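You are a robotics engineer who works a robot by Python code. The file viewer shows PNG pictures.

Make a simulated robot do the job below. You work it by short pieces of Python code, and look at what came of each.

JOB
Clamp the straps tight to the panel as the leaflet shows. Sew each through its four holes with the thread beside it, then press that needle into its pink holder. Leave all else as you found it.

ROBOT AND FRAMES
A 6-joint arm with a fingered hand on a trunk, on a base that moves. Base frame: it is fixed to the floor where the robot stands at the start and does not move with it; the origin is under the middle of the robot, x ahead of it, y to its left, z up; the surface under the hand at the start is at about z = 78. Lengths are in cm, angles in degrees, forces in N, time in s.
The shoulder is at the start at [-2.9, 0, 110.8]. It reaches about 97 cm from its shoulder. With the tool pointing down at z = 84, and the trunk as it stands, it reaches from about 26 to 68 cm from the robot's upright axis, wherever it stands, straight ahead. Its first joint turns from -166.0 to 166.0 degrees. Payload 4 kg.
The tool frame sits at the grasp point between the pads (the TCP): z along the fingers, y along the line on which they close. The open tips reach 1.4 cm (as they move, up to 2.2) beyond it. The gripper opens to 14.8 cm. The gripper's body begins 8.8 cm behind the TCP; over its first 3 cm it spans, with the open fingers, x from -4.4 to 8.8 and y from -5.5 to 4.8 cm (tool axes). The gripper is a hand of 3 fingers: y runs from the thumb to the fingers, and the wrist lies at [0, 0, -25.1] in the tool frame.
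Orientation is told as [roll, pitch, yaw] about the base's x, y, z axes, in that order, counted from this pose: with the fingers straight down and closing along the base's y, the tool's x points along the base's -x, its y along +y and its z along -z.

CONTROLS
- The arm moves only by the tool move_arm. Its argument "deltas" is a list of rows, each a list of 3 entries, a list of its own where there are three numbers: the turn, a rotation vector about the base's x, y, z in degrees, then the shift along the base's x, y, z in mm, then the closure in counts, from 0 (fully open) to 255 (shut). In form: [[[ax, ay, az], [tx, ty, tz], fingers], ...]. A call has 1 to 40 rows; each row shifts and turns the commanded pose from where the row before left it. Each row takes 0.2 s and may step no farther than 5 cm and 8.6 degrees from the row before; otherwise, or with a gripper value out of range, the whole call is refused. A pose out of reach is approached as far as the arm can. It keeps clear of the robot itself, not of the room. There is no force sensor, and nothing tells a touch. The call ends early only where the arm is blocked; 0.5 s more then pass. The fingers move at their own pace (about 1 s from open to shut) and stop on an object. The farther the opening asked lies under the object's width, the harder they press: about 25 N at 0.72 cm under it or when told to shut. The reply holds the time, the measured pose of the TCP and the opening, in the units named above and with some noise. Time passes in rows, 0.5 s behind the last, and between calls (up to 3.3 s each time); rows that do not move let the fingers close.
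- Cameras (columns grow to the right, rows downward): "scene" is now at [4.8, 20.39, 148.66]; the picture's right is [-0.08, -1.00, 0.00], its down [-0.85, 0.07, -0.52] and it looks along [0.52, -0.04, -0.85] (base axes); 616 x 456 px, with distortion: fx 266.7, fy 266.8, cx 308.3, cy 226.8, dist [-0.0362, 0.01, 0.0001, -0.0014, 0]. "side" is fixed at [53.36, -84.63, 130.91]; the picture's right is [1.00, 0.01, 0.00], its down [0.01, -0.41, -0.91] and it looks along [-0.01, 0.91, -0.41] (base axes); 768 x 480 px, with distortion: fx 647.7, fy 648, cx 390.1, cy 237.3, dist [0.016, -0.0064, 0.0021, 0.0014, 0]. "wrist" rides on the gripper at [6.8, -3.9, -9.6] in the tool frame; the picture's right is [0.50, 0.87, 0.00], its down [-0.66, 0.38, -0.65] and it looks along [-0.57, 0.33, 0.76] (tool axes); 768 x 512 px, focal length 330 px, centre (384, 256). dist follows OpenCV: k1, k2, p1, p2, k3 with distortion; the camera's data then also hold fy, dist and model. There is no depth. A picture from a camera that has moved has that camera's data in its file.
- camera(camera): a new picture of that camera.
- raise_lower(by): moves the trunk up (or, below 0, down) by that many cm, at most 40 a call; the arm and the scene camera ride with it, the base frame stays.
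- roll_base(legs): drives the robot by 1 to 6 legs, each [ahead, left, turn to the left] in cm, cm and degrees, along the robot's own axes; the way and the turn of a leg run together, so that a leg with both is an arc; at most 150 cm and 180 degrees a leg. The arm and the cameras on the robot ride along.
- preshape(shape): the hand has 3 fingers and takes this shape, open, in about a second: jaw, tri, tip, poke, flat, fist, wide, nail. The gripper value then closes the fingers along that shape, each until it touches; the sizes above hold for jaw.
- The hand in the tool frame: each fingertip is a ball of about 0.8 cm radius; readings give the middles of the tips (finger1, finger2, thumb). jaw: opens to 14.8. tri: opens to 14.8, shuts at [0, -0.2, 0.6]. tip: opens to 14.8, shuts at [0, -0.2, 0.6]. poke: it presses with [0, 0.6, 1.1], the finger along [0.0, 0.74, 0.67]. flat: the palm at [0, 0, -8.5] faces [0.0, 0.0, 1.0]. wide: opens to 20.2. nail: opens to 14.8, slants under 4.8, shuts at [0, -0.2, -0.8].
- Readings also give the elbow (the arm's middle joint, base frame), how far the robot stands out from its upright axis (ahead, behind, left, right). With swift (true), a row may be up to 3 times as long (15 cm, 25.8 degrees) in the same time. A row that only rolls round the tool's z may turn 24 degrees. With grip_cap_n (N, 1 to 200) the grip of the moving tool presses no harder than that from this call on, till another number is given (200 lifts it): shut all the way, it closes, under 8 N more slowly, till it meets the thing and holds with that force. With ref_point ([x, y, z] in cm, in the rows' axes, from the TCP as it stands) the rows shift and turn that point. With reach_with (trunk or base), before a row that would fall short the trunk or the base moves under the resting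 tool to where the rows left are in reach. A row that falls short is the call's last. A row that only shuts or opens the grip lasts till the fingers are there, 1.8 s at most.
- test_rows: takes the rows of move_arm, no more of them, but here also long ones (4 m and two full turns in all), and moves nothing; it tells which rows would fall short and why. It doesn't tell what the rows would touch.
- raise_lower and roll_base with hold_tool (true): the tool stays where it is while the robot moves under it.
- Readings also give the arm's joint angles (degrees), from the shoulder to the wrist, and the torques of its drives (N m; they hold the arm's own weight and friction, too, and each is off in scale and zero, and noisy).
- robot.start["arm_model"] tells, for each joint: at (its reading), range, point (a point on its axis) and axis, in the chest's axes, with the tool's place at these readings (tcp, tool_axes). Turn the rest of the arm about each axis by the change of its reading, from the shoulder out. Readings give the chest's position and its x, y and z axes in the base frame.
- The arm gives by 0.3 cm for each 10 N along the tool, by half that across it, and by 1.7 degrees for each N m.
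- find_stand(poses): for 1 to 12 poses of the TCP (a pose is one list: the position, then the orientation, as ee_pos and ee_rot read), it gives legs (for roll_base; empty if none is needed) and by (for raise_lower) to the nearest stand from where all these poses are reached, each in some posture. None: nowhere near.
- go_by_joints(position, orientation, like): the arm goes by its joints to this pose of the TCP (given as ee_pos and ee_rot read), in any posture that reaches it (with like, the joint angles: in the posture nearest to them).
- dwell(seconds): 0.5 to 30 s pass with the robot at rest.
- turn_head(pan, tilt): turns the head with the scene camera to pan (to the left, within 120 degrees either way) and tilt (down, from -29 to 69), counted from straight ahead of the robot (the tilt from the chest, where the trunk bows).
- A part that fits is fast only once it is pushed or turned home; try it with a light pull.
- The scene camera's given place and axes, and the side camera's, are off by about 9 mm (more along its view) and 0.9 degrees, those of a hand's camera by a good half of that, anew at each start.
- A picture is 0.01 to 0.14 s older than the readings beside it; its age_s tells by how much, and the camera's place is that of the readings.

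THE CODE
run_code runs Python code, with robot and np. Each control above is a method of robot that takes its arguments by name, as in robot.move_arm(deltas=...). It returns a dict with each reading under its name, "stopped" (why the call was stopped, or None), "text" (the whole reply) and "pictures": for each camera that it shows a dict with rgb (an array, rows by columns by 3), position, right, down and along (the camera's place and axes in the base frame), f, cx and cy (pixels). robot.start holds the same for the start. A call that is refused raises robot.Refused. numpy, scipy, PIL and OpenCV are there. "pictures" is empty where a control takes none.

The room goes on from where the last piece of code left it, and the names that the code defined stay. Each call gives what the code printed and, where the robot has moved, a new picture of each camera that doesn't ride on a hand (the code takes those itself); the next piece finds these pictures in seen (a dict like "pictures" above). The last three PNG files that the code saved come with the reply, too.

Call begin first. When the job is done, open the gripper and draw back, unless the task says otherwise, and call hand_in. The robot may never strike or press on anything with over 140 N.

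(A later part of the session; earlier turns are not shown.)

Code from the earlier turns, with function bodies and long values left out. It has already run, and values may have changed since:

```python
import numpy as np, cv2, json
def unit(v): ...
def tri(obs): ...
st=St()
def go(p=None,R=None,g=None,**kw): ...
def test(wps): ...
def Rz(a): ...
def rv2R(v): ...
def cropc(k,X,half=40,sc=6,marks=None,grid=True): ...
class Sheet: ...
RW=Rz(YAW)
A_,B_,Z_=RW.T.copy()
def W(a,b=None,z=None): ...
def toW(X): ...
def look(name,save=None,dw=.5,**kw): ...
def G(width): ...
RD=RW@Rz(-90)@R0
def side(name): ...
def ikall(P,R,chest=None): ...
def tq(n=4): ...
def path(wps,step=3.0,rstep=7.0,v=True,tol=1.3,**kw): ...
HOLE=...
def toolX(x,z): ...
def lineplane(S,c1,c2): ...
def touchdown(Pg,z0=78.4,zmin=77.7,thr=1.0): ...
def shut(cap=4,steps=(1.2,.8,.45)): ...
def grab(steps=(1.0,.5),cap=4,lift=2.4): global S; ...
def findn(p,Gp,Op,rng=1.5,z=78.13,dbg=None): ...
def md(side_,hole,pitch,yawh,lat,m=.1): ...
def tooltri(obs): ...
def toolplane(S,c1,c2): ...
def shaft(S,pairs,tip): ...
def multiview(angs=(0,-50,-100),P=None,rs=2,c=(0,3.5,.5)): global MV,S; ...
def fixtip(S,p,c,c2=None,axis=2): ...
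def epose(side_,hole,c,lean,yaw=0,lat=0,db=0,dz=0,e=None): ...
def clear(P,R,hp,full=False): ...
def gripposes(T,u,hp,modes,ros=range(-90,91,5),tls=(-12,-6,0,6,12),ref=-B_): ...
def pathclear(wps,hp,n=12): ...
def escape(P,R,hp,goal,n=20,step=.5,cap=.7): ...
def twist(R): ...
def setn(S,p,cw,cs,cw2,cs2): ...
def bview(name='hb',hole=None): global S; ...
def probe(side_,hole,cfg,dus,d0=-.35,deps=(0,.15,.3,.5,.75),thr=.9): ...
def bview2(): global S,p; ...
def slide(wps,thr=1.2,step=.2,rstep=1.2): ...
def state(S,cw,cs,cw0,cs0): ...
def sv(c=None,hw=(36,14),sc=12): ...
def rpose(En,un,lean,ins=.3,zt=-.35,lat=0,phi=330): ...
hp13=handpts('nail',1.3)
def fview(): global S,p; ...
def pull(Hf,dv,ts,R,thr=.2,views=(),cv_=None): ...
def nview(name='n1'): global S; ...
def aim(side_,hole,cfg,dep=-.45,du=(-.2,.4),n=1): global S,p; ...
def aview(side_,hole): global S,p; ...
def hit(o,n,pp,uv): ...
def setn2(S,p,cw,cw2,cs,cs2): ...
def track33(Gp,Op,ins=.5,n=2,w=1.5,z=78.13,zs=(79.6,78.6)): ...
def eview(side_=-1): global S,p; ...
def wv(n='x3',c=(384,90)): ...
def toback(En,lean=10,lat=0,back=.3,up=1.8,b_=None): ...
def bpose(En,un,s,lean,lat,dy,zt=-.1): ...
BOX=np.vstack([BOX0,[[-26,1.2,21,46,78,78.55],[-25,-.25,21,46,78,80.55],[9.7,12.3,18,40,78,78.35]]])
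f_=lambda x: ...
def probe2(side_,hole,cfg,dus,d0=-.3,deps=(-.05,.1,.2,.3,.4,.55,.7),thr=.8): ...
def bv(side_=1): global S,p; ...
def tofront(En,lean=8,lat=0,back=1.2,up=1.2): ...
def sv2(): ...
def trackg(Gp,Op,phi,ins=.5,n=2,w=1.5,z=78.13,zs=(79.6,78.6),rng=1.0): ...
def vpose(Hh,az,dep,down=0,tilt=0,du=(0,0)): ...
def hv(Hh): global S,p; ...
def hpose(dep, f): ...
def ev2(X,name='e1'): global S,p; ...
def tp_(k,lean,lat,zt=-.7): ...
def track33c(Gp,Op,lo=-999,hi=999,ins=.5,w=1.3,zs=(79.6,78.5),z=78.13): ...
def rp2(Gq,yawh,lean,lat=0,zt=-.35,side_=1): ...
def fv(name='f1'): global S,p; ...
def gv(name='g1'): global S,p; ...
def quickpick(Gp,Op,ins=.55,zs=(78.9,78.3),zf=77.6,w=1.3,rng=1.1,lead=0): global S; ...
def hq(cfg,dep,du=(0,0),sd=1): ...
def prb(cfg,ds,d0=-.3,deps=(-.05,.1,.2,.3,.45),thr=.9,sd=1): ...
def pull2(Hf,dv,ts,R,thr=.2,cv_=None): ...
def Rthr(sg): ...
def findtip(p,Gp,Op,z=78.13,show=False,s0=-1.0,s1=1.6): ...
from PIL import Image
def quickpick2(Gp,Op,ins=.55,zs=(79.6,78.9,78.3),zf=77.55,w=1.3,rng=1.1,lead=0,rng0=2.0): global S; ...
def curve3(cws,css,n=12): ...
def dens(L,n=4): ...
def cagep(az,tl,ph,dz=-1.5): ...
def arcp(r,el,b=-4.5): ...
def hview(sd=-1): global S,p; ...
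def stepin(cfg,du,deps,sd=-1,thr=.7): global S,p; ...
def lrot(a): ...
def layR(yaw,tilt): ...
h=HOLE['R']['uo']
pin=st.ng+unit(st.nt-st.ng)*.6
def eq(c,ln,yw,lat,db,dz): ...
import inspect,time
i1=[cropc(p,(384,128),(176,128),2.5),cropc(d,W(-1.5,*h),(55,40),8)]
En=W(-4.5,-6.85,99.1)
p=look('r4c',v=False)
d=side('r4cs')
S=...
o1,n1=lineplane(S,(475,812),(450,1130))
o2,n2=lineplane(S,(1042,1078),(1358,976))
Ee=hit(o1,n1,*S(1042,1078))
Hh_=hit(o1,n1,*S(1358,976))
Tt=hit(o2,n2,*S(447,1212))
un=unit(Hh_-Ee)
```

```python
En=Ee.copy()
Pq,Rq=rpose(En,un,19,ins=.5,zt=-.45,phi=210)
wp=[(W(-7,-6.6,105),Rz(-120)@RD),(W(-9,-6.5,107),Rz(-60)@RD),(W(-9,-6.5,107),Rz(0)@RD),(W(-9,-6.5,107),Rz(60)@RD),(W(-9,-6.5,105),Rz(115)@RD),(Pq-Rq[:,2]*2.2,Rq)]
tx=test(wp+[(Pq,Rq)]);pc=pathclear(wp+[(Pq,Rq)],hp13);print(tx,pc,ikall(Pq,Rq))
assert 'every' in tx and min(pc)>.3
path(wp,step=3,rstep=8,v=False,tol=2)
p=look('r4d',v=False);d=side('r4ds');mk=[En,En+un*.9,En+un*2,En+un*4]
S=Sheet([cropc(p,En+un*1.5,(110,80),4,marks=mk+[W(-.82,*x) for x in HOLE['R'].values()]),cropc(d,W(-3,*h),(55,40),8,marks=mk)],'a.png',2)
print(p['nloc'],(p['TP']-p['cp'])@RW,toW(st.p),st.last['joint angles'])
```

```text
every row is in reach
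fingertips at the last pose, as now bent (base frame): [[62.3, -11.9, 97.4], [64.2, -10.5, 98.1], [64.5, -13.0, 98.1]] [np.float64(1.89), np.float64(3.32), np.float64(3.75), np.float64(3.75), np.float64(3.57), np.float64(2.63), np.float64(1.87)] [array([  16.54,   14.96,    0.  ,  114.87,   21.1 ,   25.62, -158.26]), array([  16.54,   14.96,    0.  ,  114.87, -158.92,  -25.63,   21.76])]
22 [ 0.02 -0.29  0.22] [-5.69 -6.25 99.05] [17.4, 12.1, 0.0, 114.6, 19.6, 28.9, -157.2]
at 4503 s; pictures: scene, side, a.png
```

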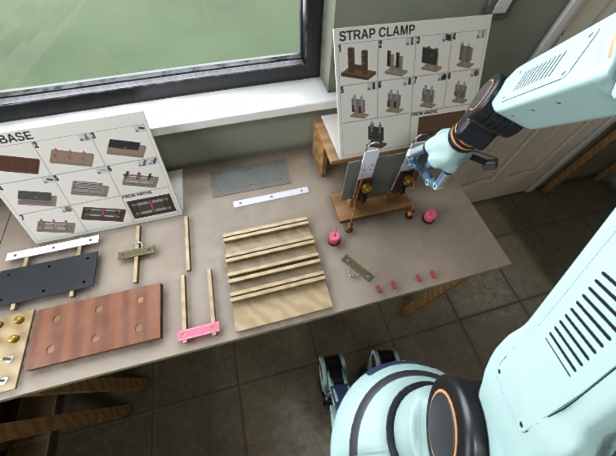

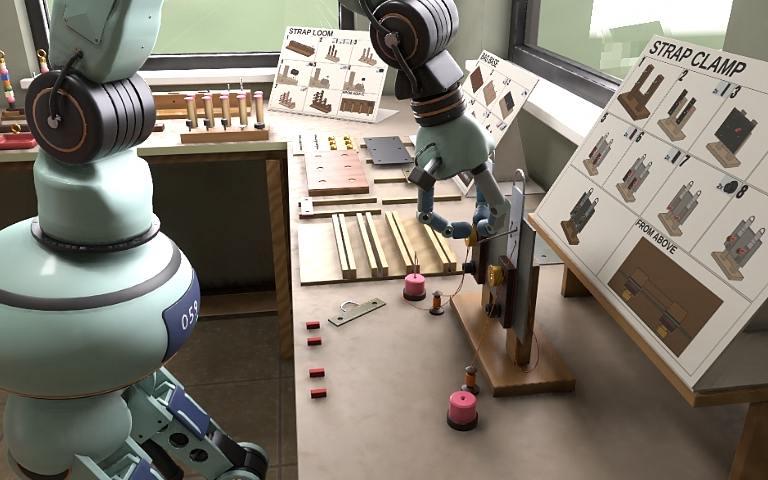

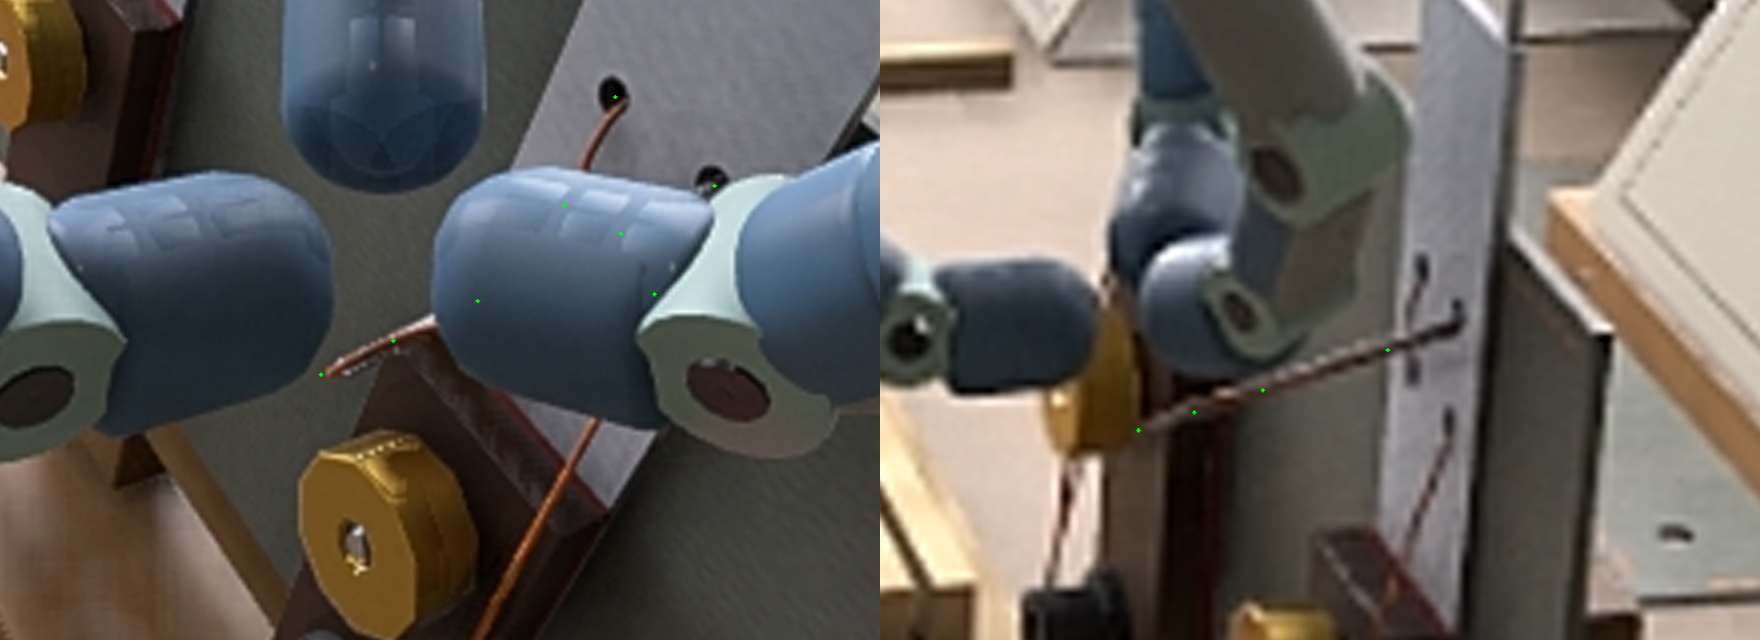

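```python
print(st.last['fingertips'],st.last['grip_width'])
X,res=tri([S(324,374),S(1141,429)]);print(toW(X),res)
off=p['TP']-p['cp']
ft=np.array(st.last['fingertips']);cen=ft.mean(0);print(cen)
Pq,Rq=rpose(En,un,19,ins=.35,zt=-.45,phi=210)
Pq=Pq-Rq@np.array([cen[0],cen[1],0])*1.0-off
go(Pq-Rq[:,2]*.9,Rq,step=.6,v=False)
p=look('r4e',v=False,dw=0);d=side('r4es');mk=[En,En+un*.9,En+un*2,En+un*4]
i1=[cropc(p,En+un*.8,(110,80),4,marks=mk),cropc(d,W(-3,*h),(55,40),8,marks=mk)]
print(p['TR'].T@(En-p['TP']),p['TR'].T@(En+un*1.5-p['TP']))
S=Sheet(i1,'a.png',2)
print(p['nloc'],(p['TP']-p['cp'])@RW,toW(st.p),st.last['fingertips'])
```

```text
[[1.31, 0.66, -0.68], [-1.14, 0.66, -0.78], [-0.01, -1.55, -0.78]] 1.25
[-5.56 -6.28 97.26] [array([-0.1,  0.1]), array([-0.1,  0. ])]
[ 0.05 -0.08 -0.75]
[0.42 0.13 0.38] [-0.88 -0.62  0.4 ]
16 [ 0.1  -0.29  0.19] [-5.41 -5.9  97.56] [[1.31, 0.66, -0.68], [-1.14, 0.66, -0.78], [-0.01, -1.55, -0.78]]
at 4504 s; pictures: scene, side, a.png
```

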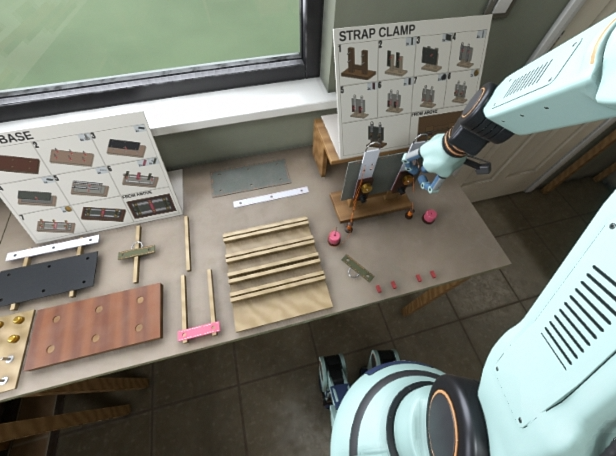

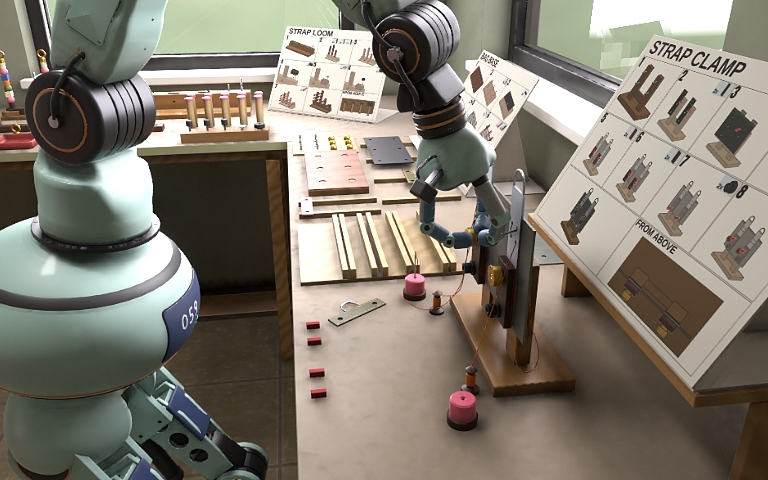

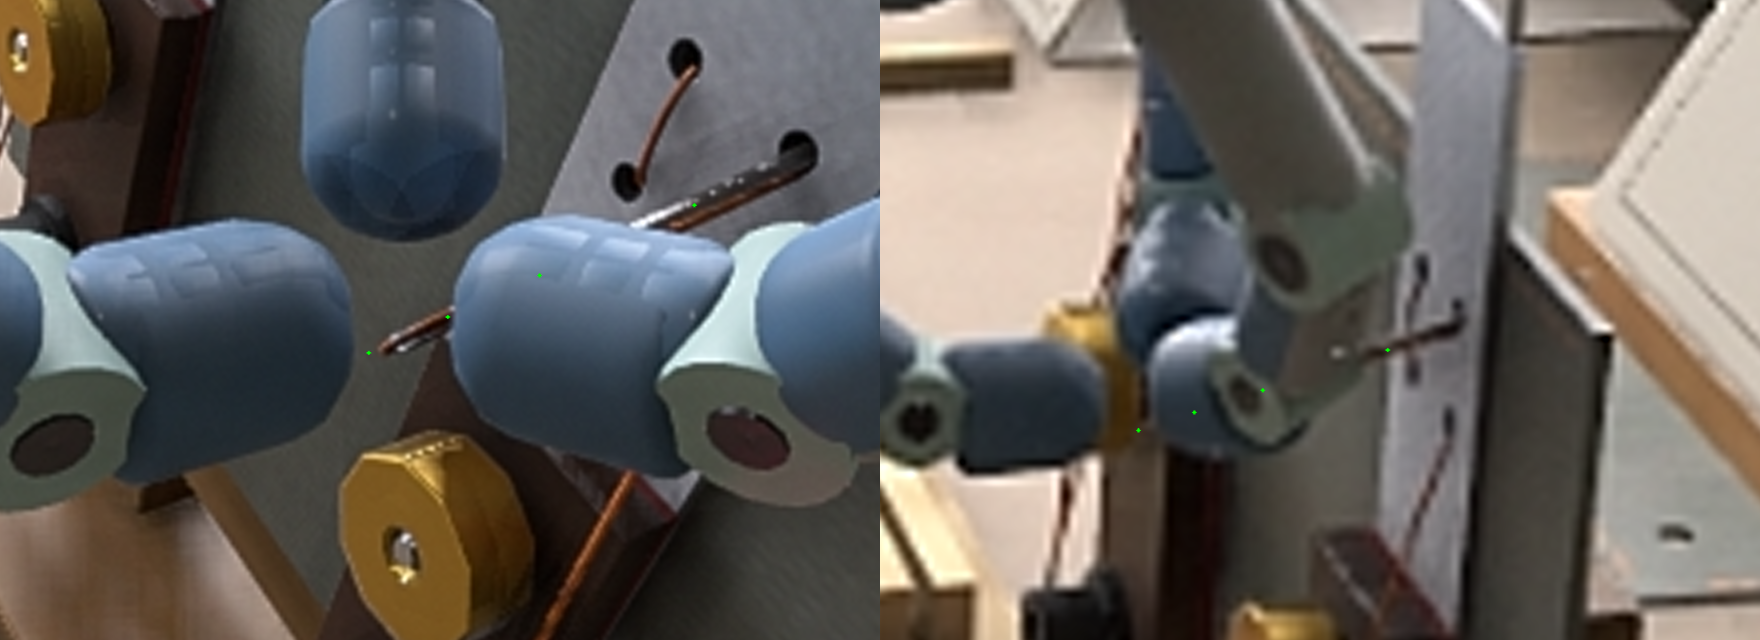

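```python
print(st.ng,st.nt,pin)
go(Pq+Rq[:,2]*.05,Rq,step=.5,v=False)
p=look('r4f',v=False,dw=0);i1=[cropc(p,En+un*.8,(110,80),4,marks=mk)]
shut(5,(.6,))
p=look('r4g',v=False,dw=0);i1+=[cropc(p,En+un*.8,(110,80),4,marks=mk)]
t0=tq(1);go(st.p-un*.5,step=.25,v=False);print(np.round(tq(1)-t0,2))
p=look('r4h',v=False,dw=0);d=side('r4hs')
S=Sheet(i1+[cropc(p,En+un*.8,(110,80),4,marks=mk),cropc(d,W(-3,*h),(55,40),8,marks=mk)],'a.png',2)
print(p['nloc'],(p['TP']-p['cp'])@RW,toW(st.p),st.last['fingertips'])
```

```text
[-0.12  0.04 -0.14] [ 5.82 -3.91  0.34] [ 0.38 -0.29 -0.1 ]
0.0 [[0.71, 0.35, -0.46], [-0.63, 0.25, -0.43], [-0.07, -0.59, -0.58]]
[-0.19  0.25  0.44 -0.15  0.02 -0.07  0.05]
8 [ 0.15 -0.19  0.15] [-5.58 -5.88 96.5 ] [[0.57, 0.47, -0.52], [-0.63, 0.34, -0.71], [-0.03, -0.52, -0.72]]
at 4509 s; pictures: scene, side, a.png
```

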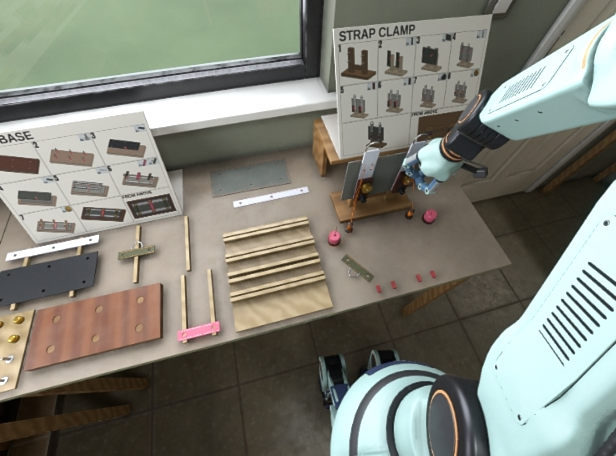

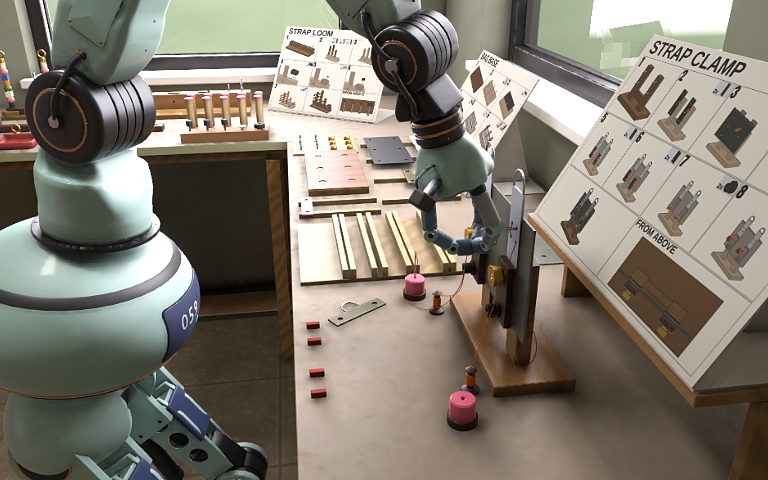

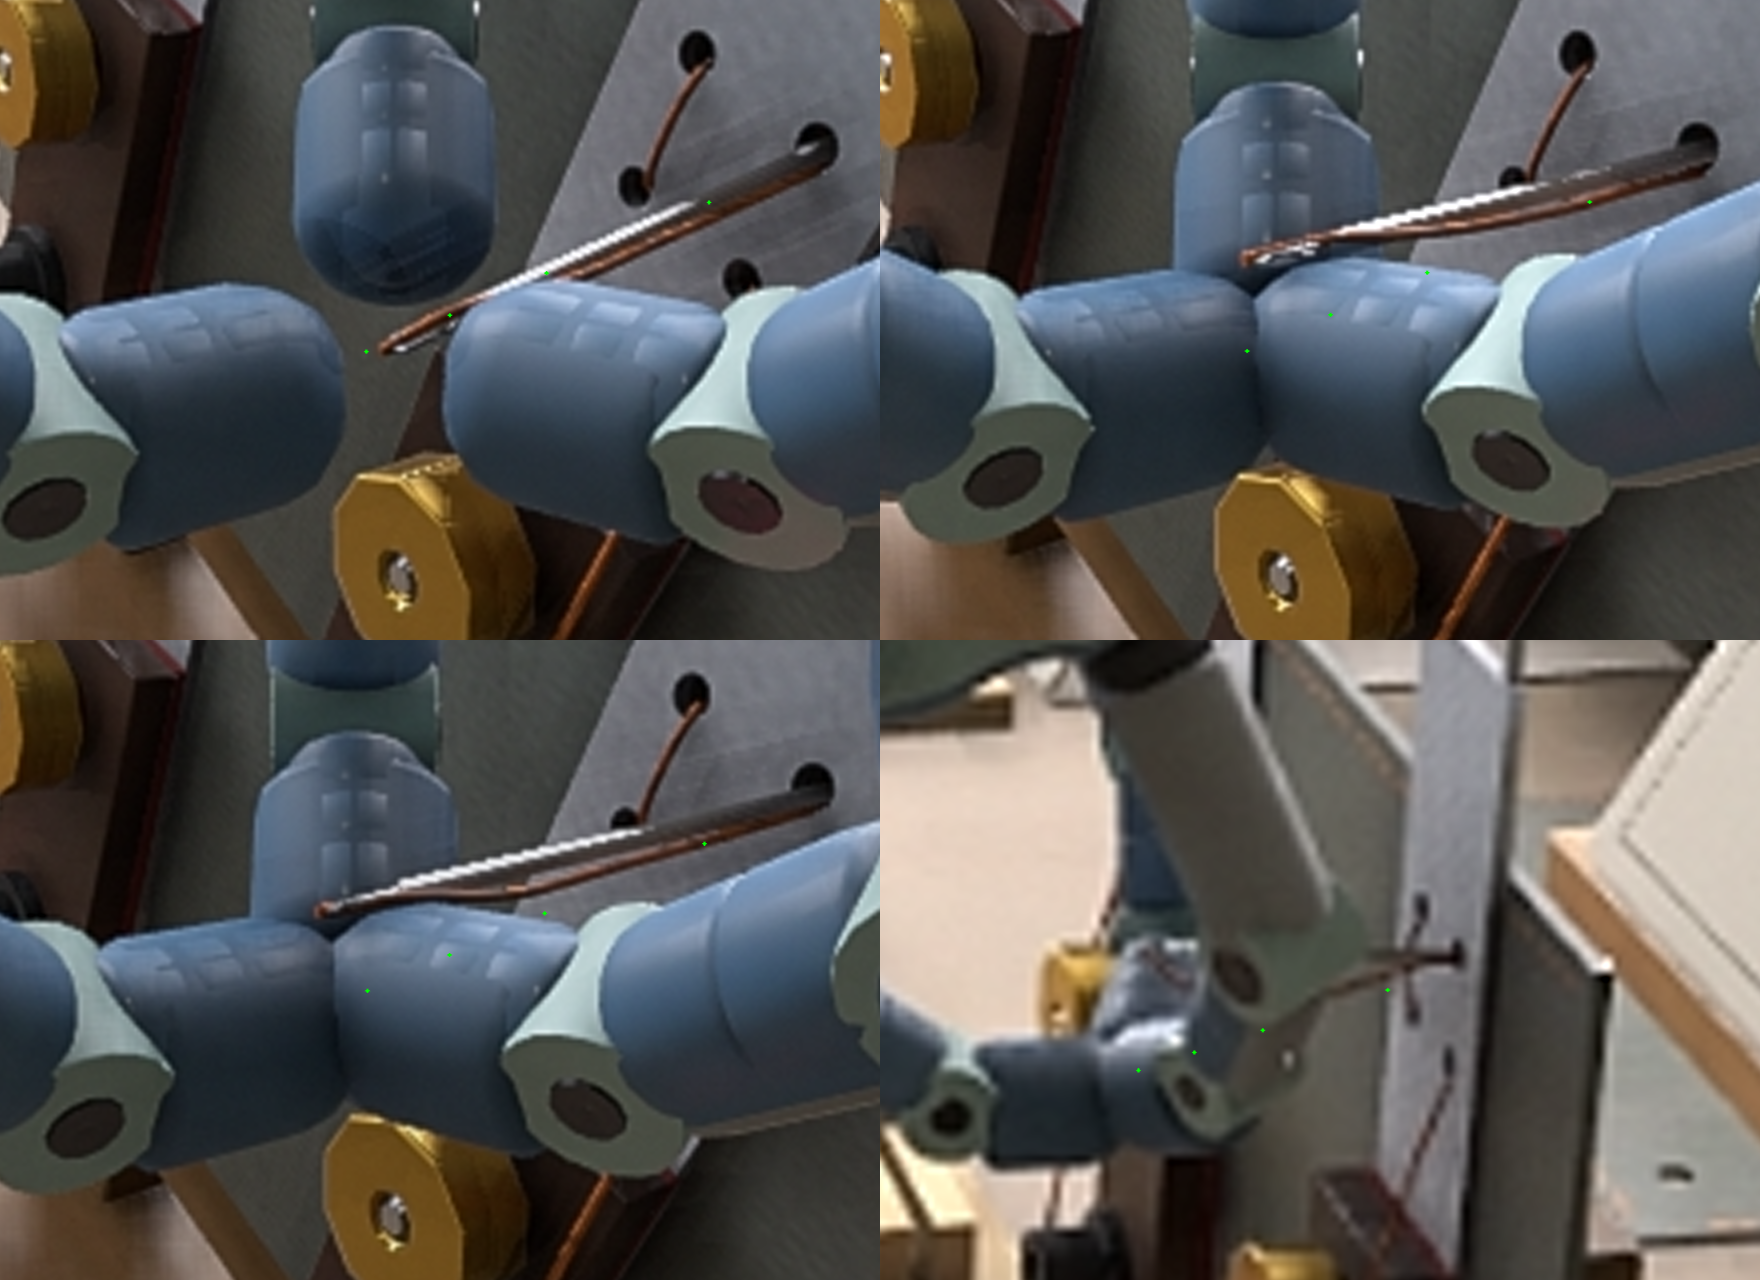

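```python
P1=Pq+Rq[:,2]*1.15-un*.2;print(clear(P1,Rq,hp13,True))
go(P1,Rq,step=.3,v=False)
p=look('r4f',v=False,dw=0);i1=[cropc(p,En+un*.8,(110,80),4,marks=mk)]
go(g=G(1.3),v=False)
p=look('r4g',v=False,dw=0);i1+=[cropc(p,En+un*.8,(110,80),4,marks=mk)]
go(Pq-Rq[:,2]*.3-un*.1,Rq,step=.4,v=False)
p=look('r4h',v=False,dw=0);d=side('r4hs')
S=Sheet(i1+[cropc(p,En+un*.8,(110,80),4,marks=mk),cropc(d,W(-3,*h),(55,40),8,marks=mk)],'a.png',2)
print(p['TR'].T@(En-p['TP']),p['nloc'],(p['TP']-p['cp'])@RW,toW(st.p),st.last['fingertips'])
```

```text
(np.float64(1.74), array([-4.82,  2.78, -4.02,  0.92]), array([ -0.52,  -0.2 , -11.5 ,  11.5 ,  84.  , 101.  ]), np.float64(10.8), array([-3.07,  1.77, -1.32,  0.8 ]))
[ 0.3   0.08 -0.33] 14 [ 0.12 -0.31  0.07] [-5.31 -5.91 96.96] [[1.18, 0.66, -0.78], [-1.15, 0.73, -0.9], [-0.04, -1.4, -0.78]]
at 4518 s; pictures: scene, side, a.png
```

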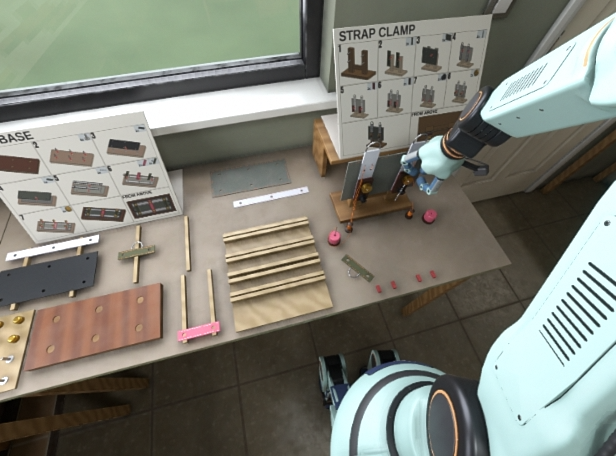

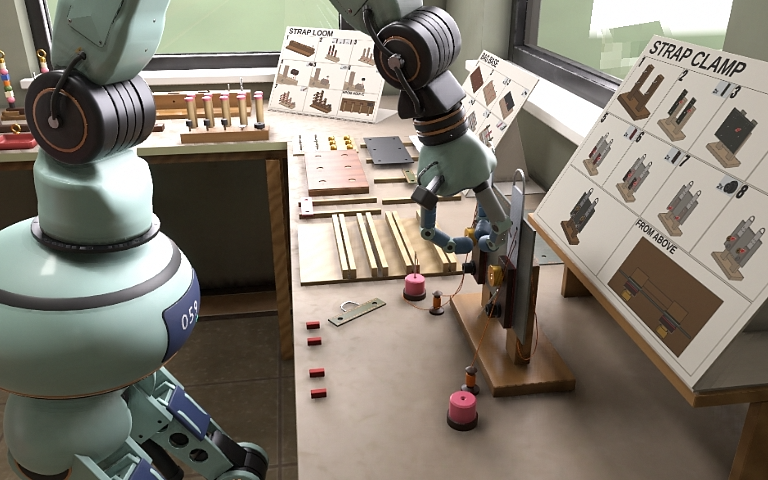

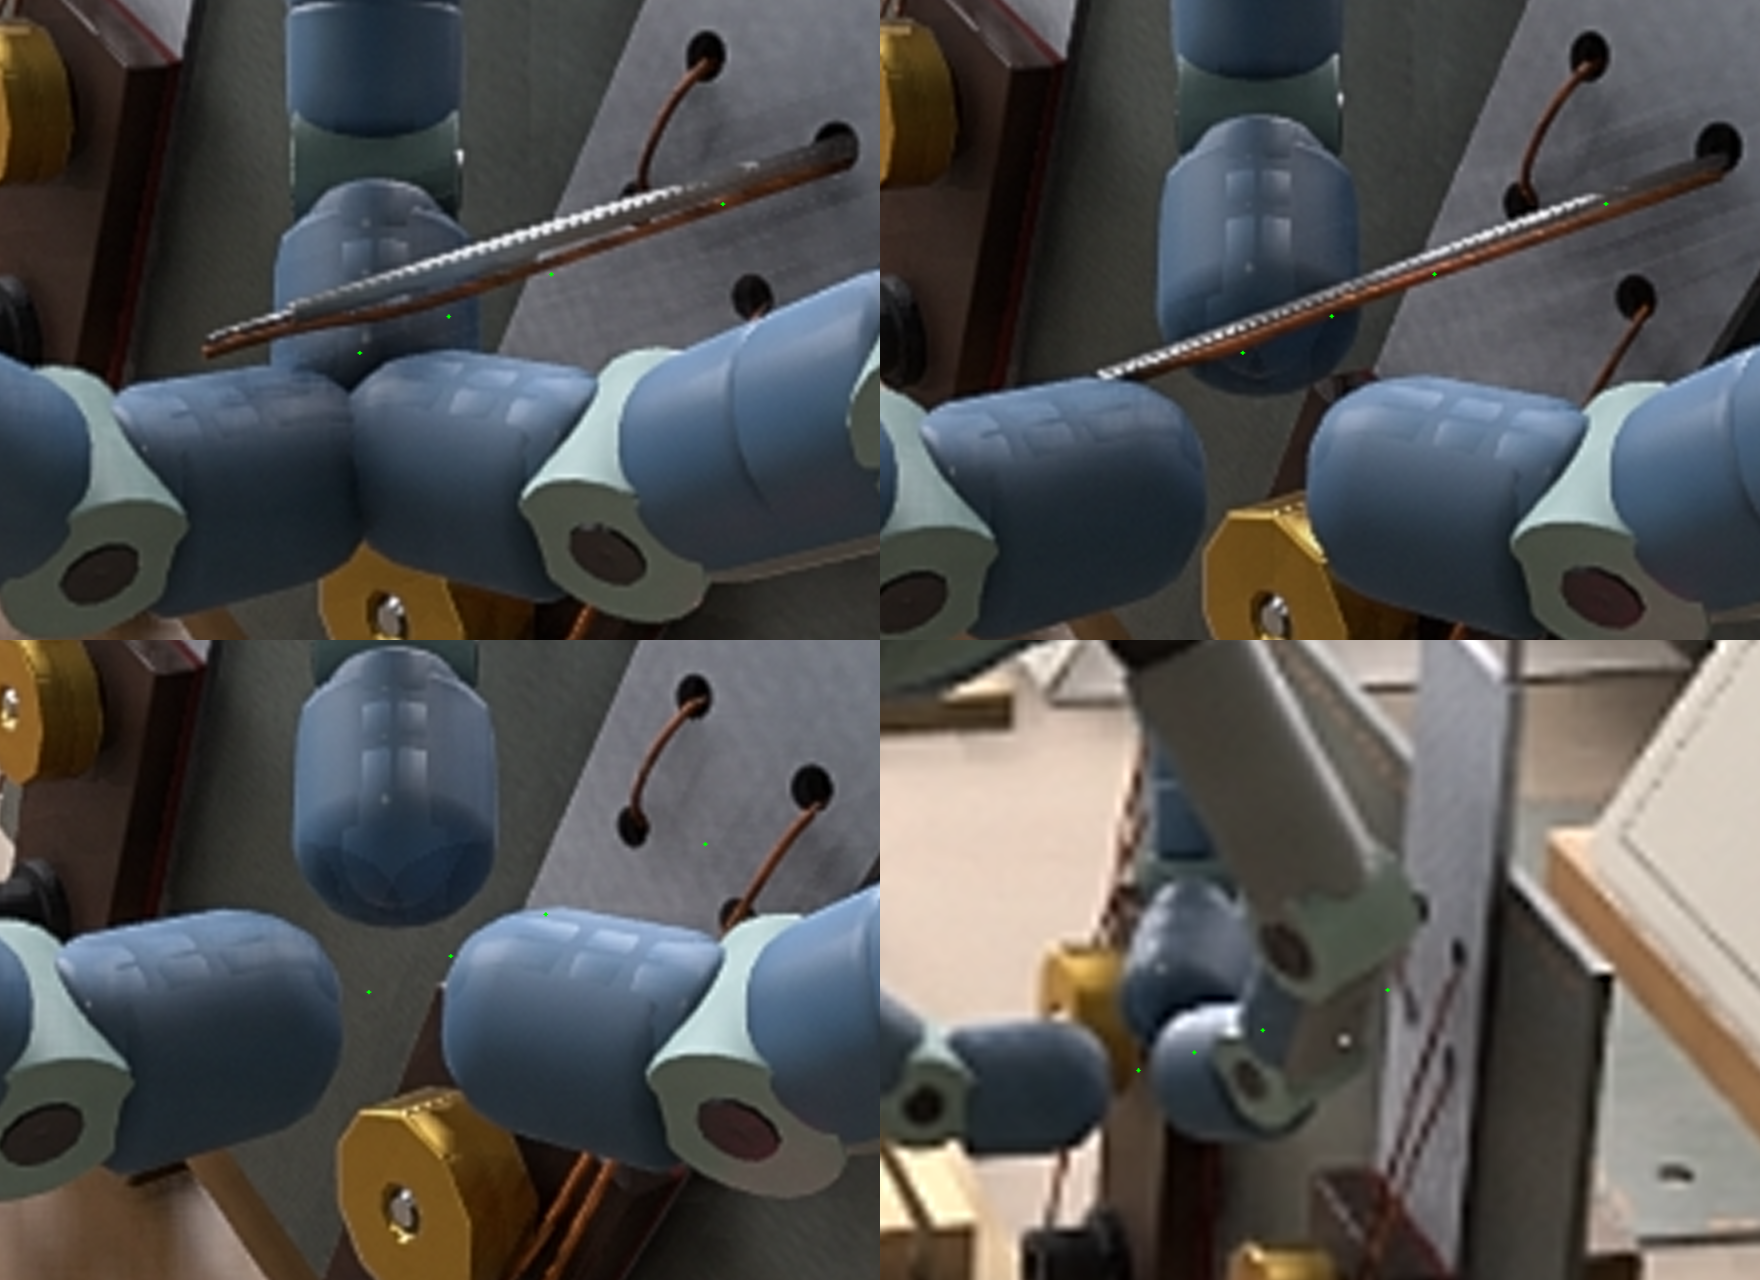

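```python
go(st.p-A_*4+Z_*2,Rq,step=1.5,v=False)
p=look('r4i',v=False);d=side('r4is')
S=Sheet([cropc(p,(384,256),(352,256),1.25),cropc(d,W(-3,-7,88),(137.5,100),3.2)],'a.png',2)
im=cropc(d,W(-2,-7,88),(70,110),6)[0];Image.fromarray(im).save('b.png')
```

```text
at 4523 s; pictures: scene, side, a.png, b.png
```

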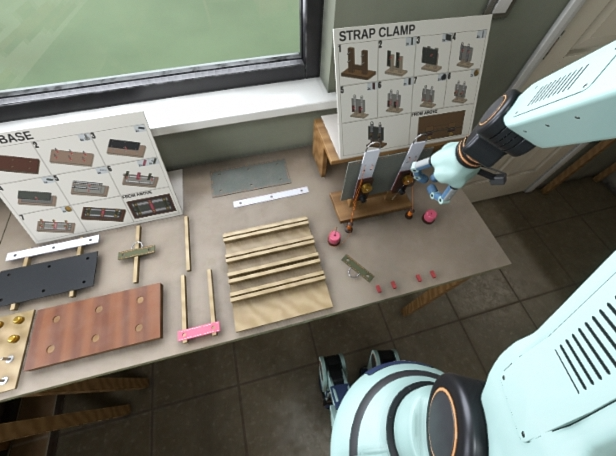

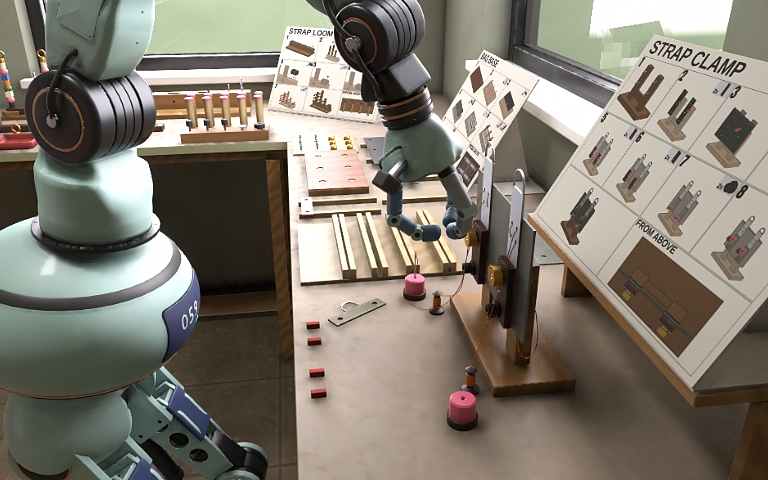

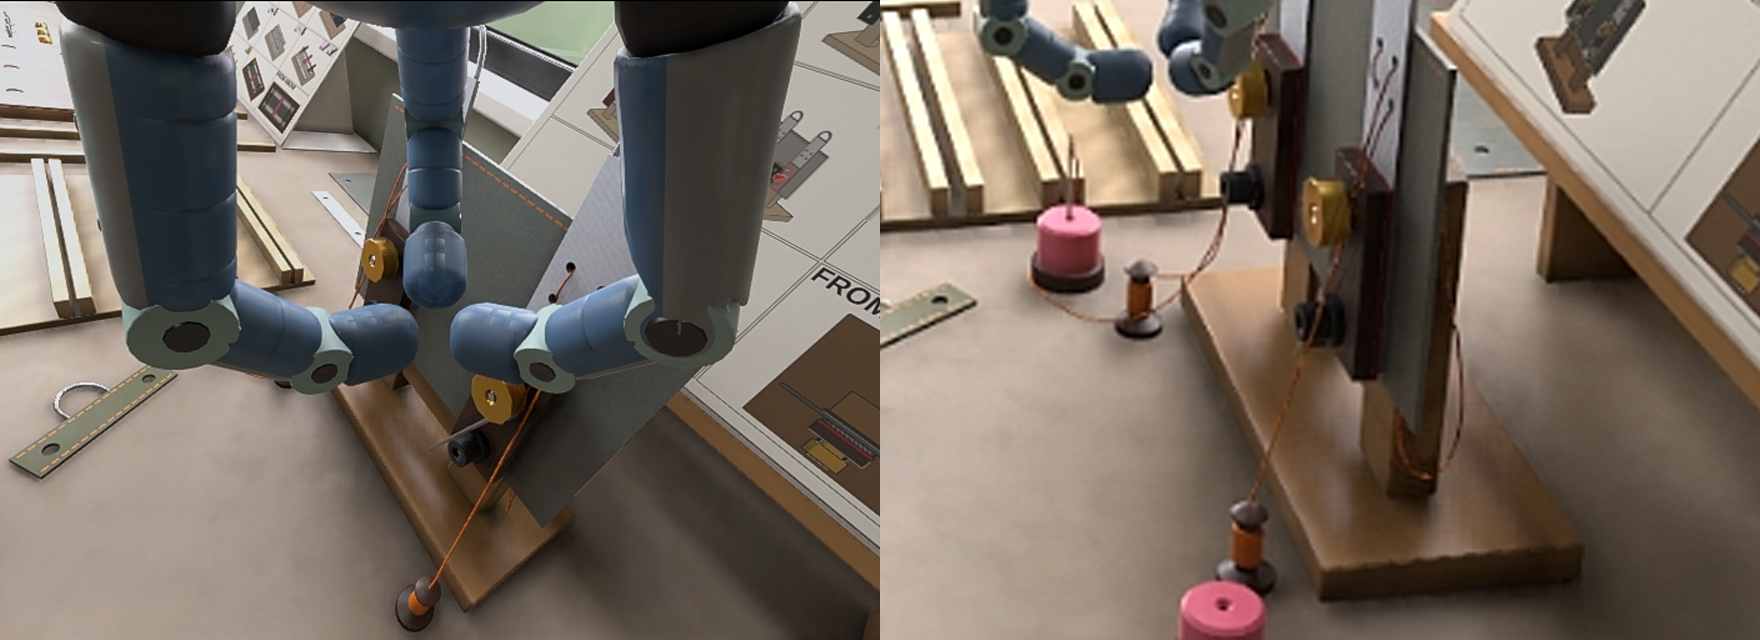

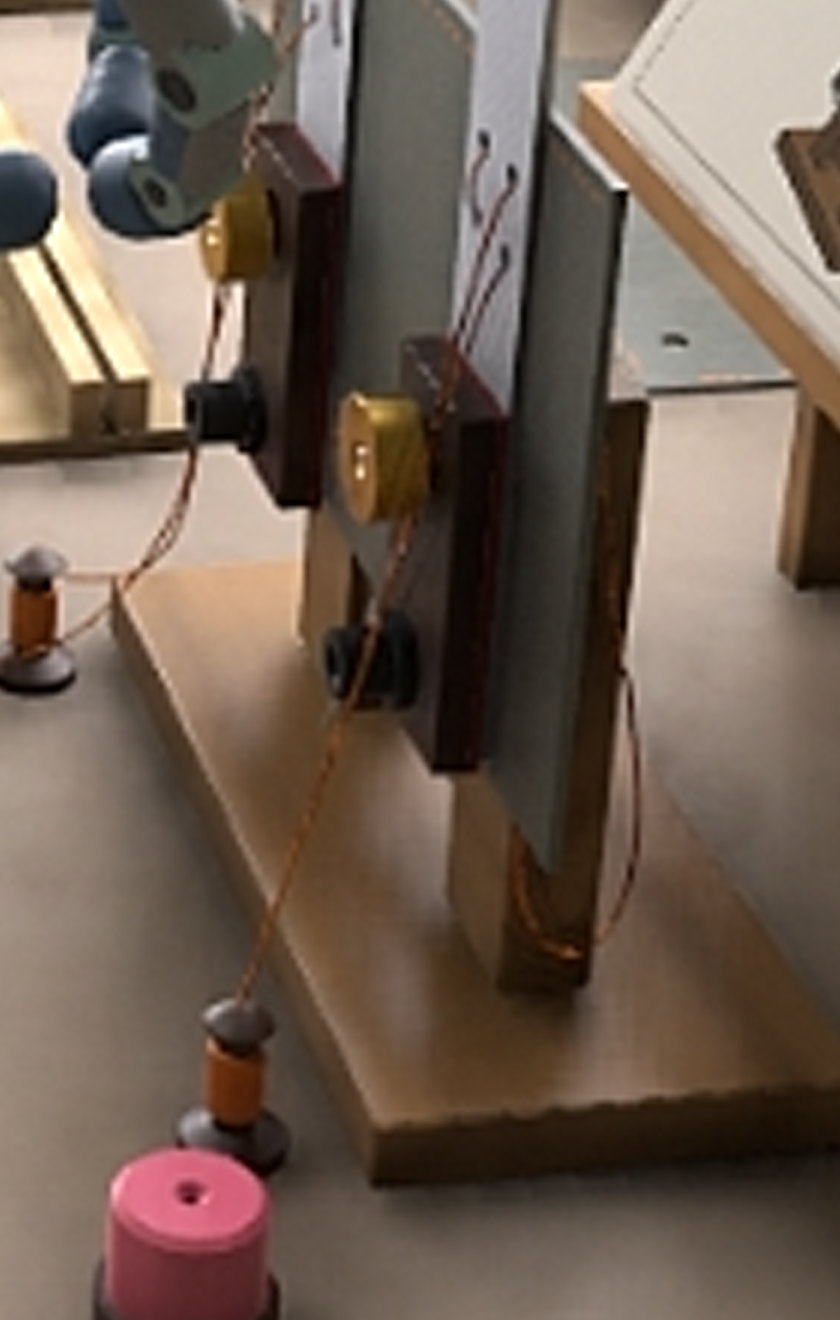

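```python
Rv=rv2R(-B_*np.radians(15))@Rz(60)@RD
print(Rv[:,2]@RW)
wp=[(W(-11,-6,99),Rz(90)@RD),(W(-10,-6,95),Rv)]
tx=test(wp);pc=pathclear(wp,hp13);print(tx,pc);assert 'every' in tx and min(pc)>1
path(wp,step=2,v=False)
p=look('r5a',v=False);d=side('r5as')
Xc=W(-3,-6,89)
S=Sheet([cropc(p,Xc,(110,80),4),cropc(d,Xc,(55,40),8)],'a.png',2);print(p['nloc'],BOX)
```

```text
[ 0.26  0.   -0.97]
every row is in reach
fingertips at the last pose, as now bent (base frame): [[57.8, -11.3, 95.7], [60.0, -12.2, 96.3], [58.2, -13.7, 95.7]] [np.float64(4.5), np.float64(3.87)]
13 [[ -0.52  -0.2  -11.5   11.5   84.   101.  ]
 [ -3.75   6.9  -11.9   11.9   78.    79.7 ]
 [  7.85  30.   -30.    12.6   91.7   93.4 ]
 [-30.    40.   -60.   100.    70.    78.  ]
 [ -0.83  -0.5   -7.87  -4.07  85.   104.  ]
 [ -0.2    0.1   -8.27  -3.67  85.   100.4 ]
 [ -1.9   -0.8   -8.    -4.    85.65  94.35]
 [ -3.4   -1.9   -7.4   -4.6   91.1   93.9 ]
 [ -3.5   -1.9   -7.3   -4.7   86.2   88.8 ]
 [  0.1    2.3   -8.    -4.    79.    94.45]
 [-10.8   -7.3  -17.2  -13.6   78.    81.6 ]
 [ -7.6   -5.2  -11.2   -8.8   78.    81.6 ]
 [ -0.83  -0.5    4.25   8.05  85.   104.  ]
 [ -0.2    0.1    3.85   8.45  85.   100.4 ]
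 [ -1.9   -0.8    4.     8.    85.65  94.35]
 [ -3.4   -1.9    4.6    7.4   91.1   93.9 ]
 [ -3.5   -1.9    4.7    7.3   86.2   88.8 ]
 [  0.1    2.3    4.     8.    79.    94.45]
 [-10.8   -7.3   13.6   17.2   78.    81.6 ]
 [ -7.6   -5.2    8.8   11.2   78.    81.6 ]
 [ 15.    30.    10.8   12.5   78.    92.  ]
 [ -0.85  -0.45   7.5    7.9  104.   105.35]
 [ -0.85  -0.45   7.46   7.86 104.   105.69]
 [ -0.85  -0.45   7.35   7.75 104.   106.02]
 [ -0.85  -0.45   7.16   7.56 104.   106.32]
 [ -0.85  -0.45   6.92   7.32 104.   106.56]
 [ -0.85  -0.45   6.62   7.02 104.   106.75]
 [ -0.85  -0.45   6.29   6.69 104.   106.86]
 [ -0.85  -0.45   5.95   6.35 104.   106.9 ]
 [ -0.85  -0.45   5.61   6.01 104.   106.86]
 [ -0.85  -0.45   5.28   5.68 104.   106.75]
 [ -0.85  -0.45   4.98   5.38 104.   106.56]
 [ -0.85  -0.45   4.74   5.14 104.   106.32]
 [ -0.85  -0.45   4.55   4.95 104.   106.02]
 [ -0.85  -0.45   4.44   4.84 104.   105.69]
 [ -0.85  -0.45   4.4    4.8  104.   105.35]
 [ -0.85  -0.45  -4.62  -4.22 104.   105.35]
 [ -0.85  -0.45  -4.66  -4.26 104.   105.69]
 [ -0.85  -0.45  -4.77  -4.37 104.   106.02]
 [ -0.85  -0.45  -4.96  -4.56 104.   106.32]
 [ -0.85  -0.45  -5.2   -4.8  104.   106.56]
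 [ -0.85  -0.45  -5.5   -5.1  104.   106.75]
 [ -0.85  -0.45  -5.83  -5.43 104.   106.86]
 [ -0.85  -0.45  -6.17  -5.77 104.   106.9 ]
 [ -0.85  -0.45  -6.51  -6.11 104.   106.86]
 [ -0.85  -0.45  -6.84  -6.44 104.   106.75]
 [ -0.85  -0.45  -7.14  -6.74 104.   106.56]
 [ -0.85  -0.45  -7.38  -6.98 104.   106.32]
 [ -0.85  -0.45  -7.57  -7.17 104.   106.02]
 [ -0.85  -0.45  -7.68  -7.28 104.   105.69]
 [ -0.85  -0.45  -7.72  -7.32 104.   105.35]
 [-26.     1.2   21.    46.    78.    78.55]
 [-25.    -0.25  21.    46.    78.    80.55]
 [  9.7   12.3   18.    40.    78.    78.35]]
at 4531 s; pictures: scene, side, a.png
```

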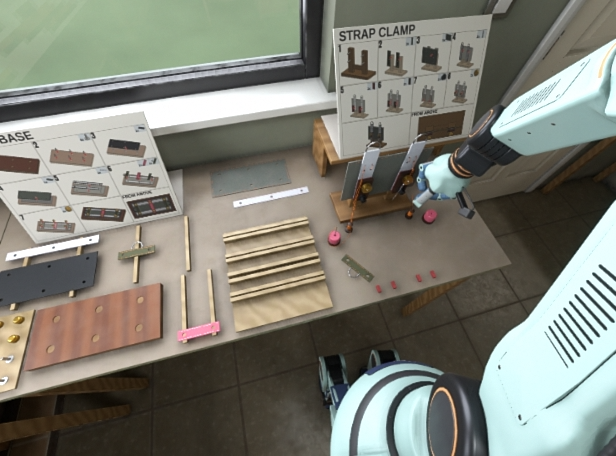

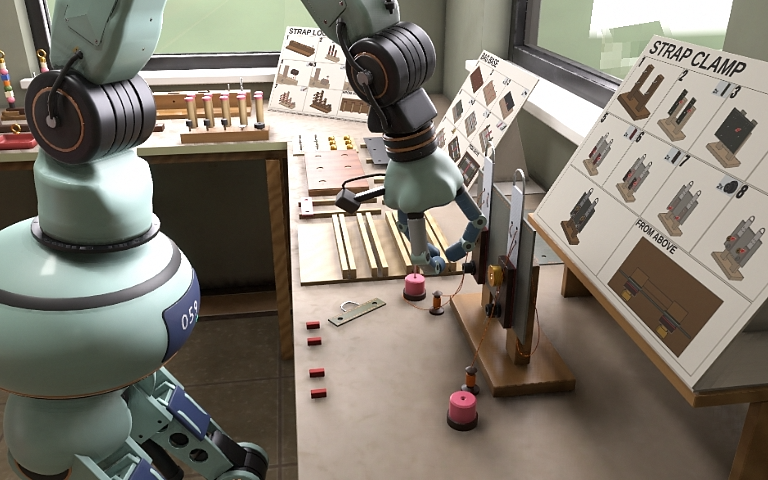

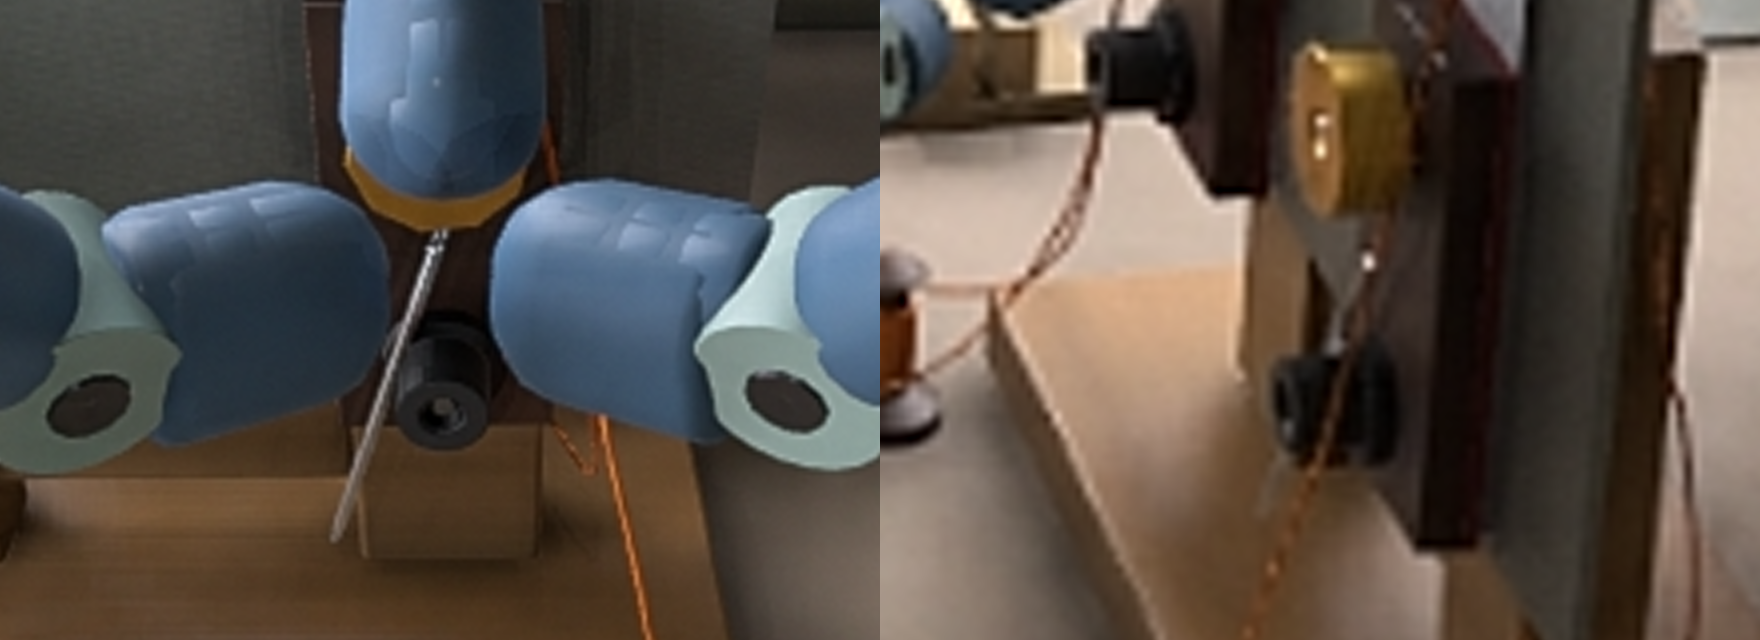

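```python
o1,n1=lineplane(S,(334,543),(437,240));o2,n2=lineplane(S,(1262,510),(1369,262))
Tt=hit(o2,n2,*S(334,543));Ee=hit(o2,n2,*S(437,240));print(toW(Tt),toW(Ee),np.linalg.norm(Ee-Tt),tri([S(334,543),S(1262,510)])[1])
un=unit(Ee-Tt);print(un@RW)
def gpose(En,un,zd,ins=.5,zt=-.25,phi=330):
    z=unit(zd-un*(zd@un));ax=np.array([np.cos(np.radians(phi)),np.sin(np.radians(phi)),0])
    R=toolX(un,z)@toolX(ax,[0,0,1.]).T
    return En+un*ins-R@np.array([0,0,zt]),R
for az in (-30,-15,0,15,30):
    zd=A_*np.cos(np.radians(az))+B_*np.sin(np.radians(az))
    Pq,Rq=gpose(Tt,un,zd);print(az,Rq[:,2]@RW,clear(Pq,Rq,hp13,True)[:3],[np.round(q) for q in ikall(Pq,Rq)])
print(st.last['joint angles'])
```

```text
[-3.17 -3.91 83.9 ] [-2.22 -5.93 90.1 ] 6.5897501919087835 [array([0.2, 1.1]), array([-0.4,  0.5])]
[ 0.14 -0.31  0.94]
-30 [ 0.86 -0.43 -0.27] (np.float64(0.58), array([ 1.54,  0.89, -0.94,  0.8 ]), array([-3.5, -1.9, -7.3, -4.7, 86.2, 88.8])) [array([   3.,   53.,    0.,  134., -167.,   89.,  -44.]), array([  3.,  53.,   0., 134.,  13., -89., 136.])]
-15 [ 0.96 -0.2  -0.21] (np.float64(0.5), array([ 2.15,  1.24, -1.09,  0.8 ]), array([-3.5, -1.9, -7.3, -4.7, 86.2, 88.8])) [array([ 15.,  56.,   0., 133., 167.,  95., -46.]), array([ 15.,  56.,   0., 133., -13., -95., 134.])]
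0 [ 0.99  0.04 -0.14] (np.float64(0.29), array([ 3.07,  1.77, -1.32,  0.8 ]), array([-3.5, -1.9, -7.3, -4.7, 86.2, 88.8])) [array([ 24.,  59.,   0., 127., 143.,  95., -47.]), array([ 24.,  59.,   0., 127., -37., -95., 133.])]
15 [ 0.96  0.28 -0.06] (np.float64(0.4), array([ 3.07,  1.77, -1.32,  0.8 ]), array([-3.5, -1.9, -7.3, -4.7, 86.2, 88.8])) [array([ 31.,  62.,   0., 118., 123.,  95., -44.]), array([ 31.,  62.,   0., 118., -57., -95., 136.])]
30 [0.87 0.49 0.03] (np.float64(-0.32), array([  0. ,   0. , -25.1,   6. ]), array([-30.,  40., -60., 100.,  70.,  78.])) [array([ 34.,  66.,   0., 107., 107.,  96., -39.]), array([ 34.,  66.,   0., 107., -73., -96., 141.])]
[19.5, 13.7, 0.0, 120.3, 23.2, 26.9, -108.5]
at 4531 s; pictures: none, as the robot has not moved
```

```python
az=-25;zd=A_*np.cos(np.radians(az))+B_*np.sin(np.radians(az))
Pq,Rq=gpose(Tt,un,zd,ins=.55,zt=-.3)
Rq=rv2R(np.cross(Z_,zd)*np.radians(6))@Rq;Pq=Tt+un*.55-Rq@np.array([0,0,-.3]);print(Rq[:,2]@RW,clear(Pq,Rq,hp13,True))
Rm=Rz(-145)@RD;sdv=np.cross(Z_,zd)
wp=[(W(-13,-4,99),Rz(30)@RD),(W(-14,-2,99),Rz(-60)@RD),(W(-14,-1,98),Rm),(W(-12,0,94),rv2R(-sdv*np.radians(35))@Rm),(Pq-Rq[:,2]*6+Z_*2,Rq),(Pq-Rq[:,2]*2.5,Rq)]
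tx=test(wp+[(Pq,Rq)]);pc=pathclear(wp+[(Pq,Rq)],hp13);print(tx,pc)
for w in wp: print([np.round(q) for q in ikall(*w)])
```

```text
[ 0.87 -0.34 -0.35] (np.float64(0.44), array([ 1.85,  1.07, -1.01,  0.8 ]), array([-3.5, -1.9, -7.3, -4.7, 86.2, 88.8]), np.float64(7.6), array([ 0.  , -3.88, -1.77,  0.8 ]))
would fall short: row 4, 5, 6, 7 (row 4: joint 6 at its end (1 is at the shoulder); short by 1.2 cm and 9.0 degrees; another posture of the arm reaches the last pose; with reach_with the robot looks for a place from which the rows are in reach)
fingertips at the last pose, as now bent (base frame): [[64.8, -10.5, 85.1], [64.5, -8.8, 83.5], [65.5, -8.3, 85.6]] [np.float64(3.91), np.float64(6.43), np.float64(3.69), np.float64(3.84), np.float64(4.9), np.float64(1.87), np.float64(0.44)]
[array([ 15.,  11.,   0., 114.,   3.,  47., -56.]), array([  15.,   11.,    0.,  114., -177.,  -47.,  124.])]
[array([ 13.,   9.,   0., 117.,   3.,  46.,  36.]), array([  13.,    9.,    0.,  117., -177.,  -46., -144.])]
[array([ 11.,   9.,   0., 119.,   2.,  44., 122.]), array([  11.,    9.,    0.,  119., -178.,  -44.,  -58.])]
[array([  5.,   7.,   0., 145.,  19., -16., 111.]), array([   5.,    7.,    0.,  145., -161.,   16.,  -69.])]
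[array([   7.,   43.,    0.,  147., -176.,   88.,  -44.]), array([  7.,  43.,   0., 147.,   4., -88., 136.])]
[array([   7.,   48.,    0.,  140., -176.,   86.,  -44.]), array([  7.,  48.,   0., 140.,   4., -86., 136.])]
at 4534 s; pictures: scene, side
```

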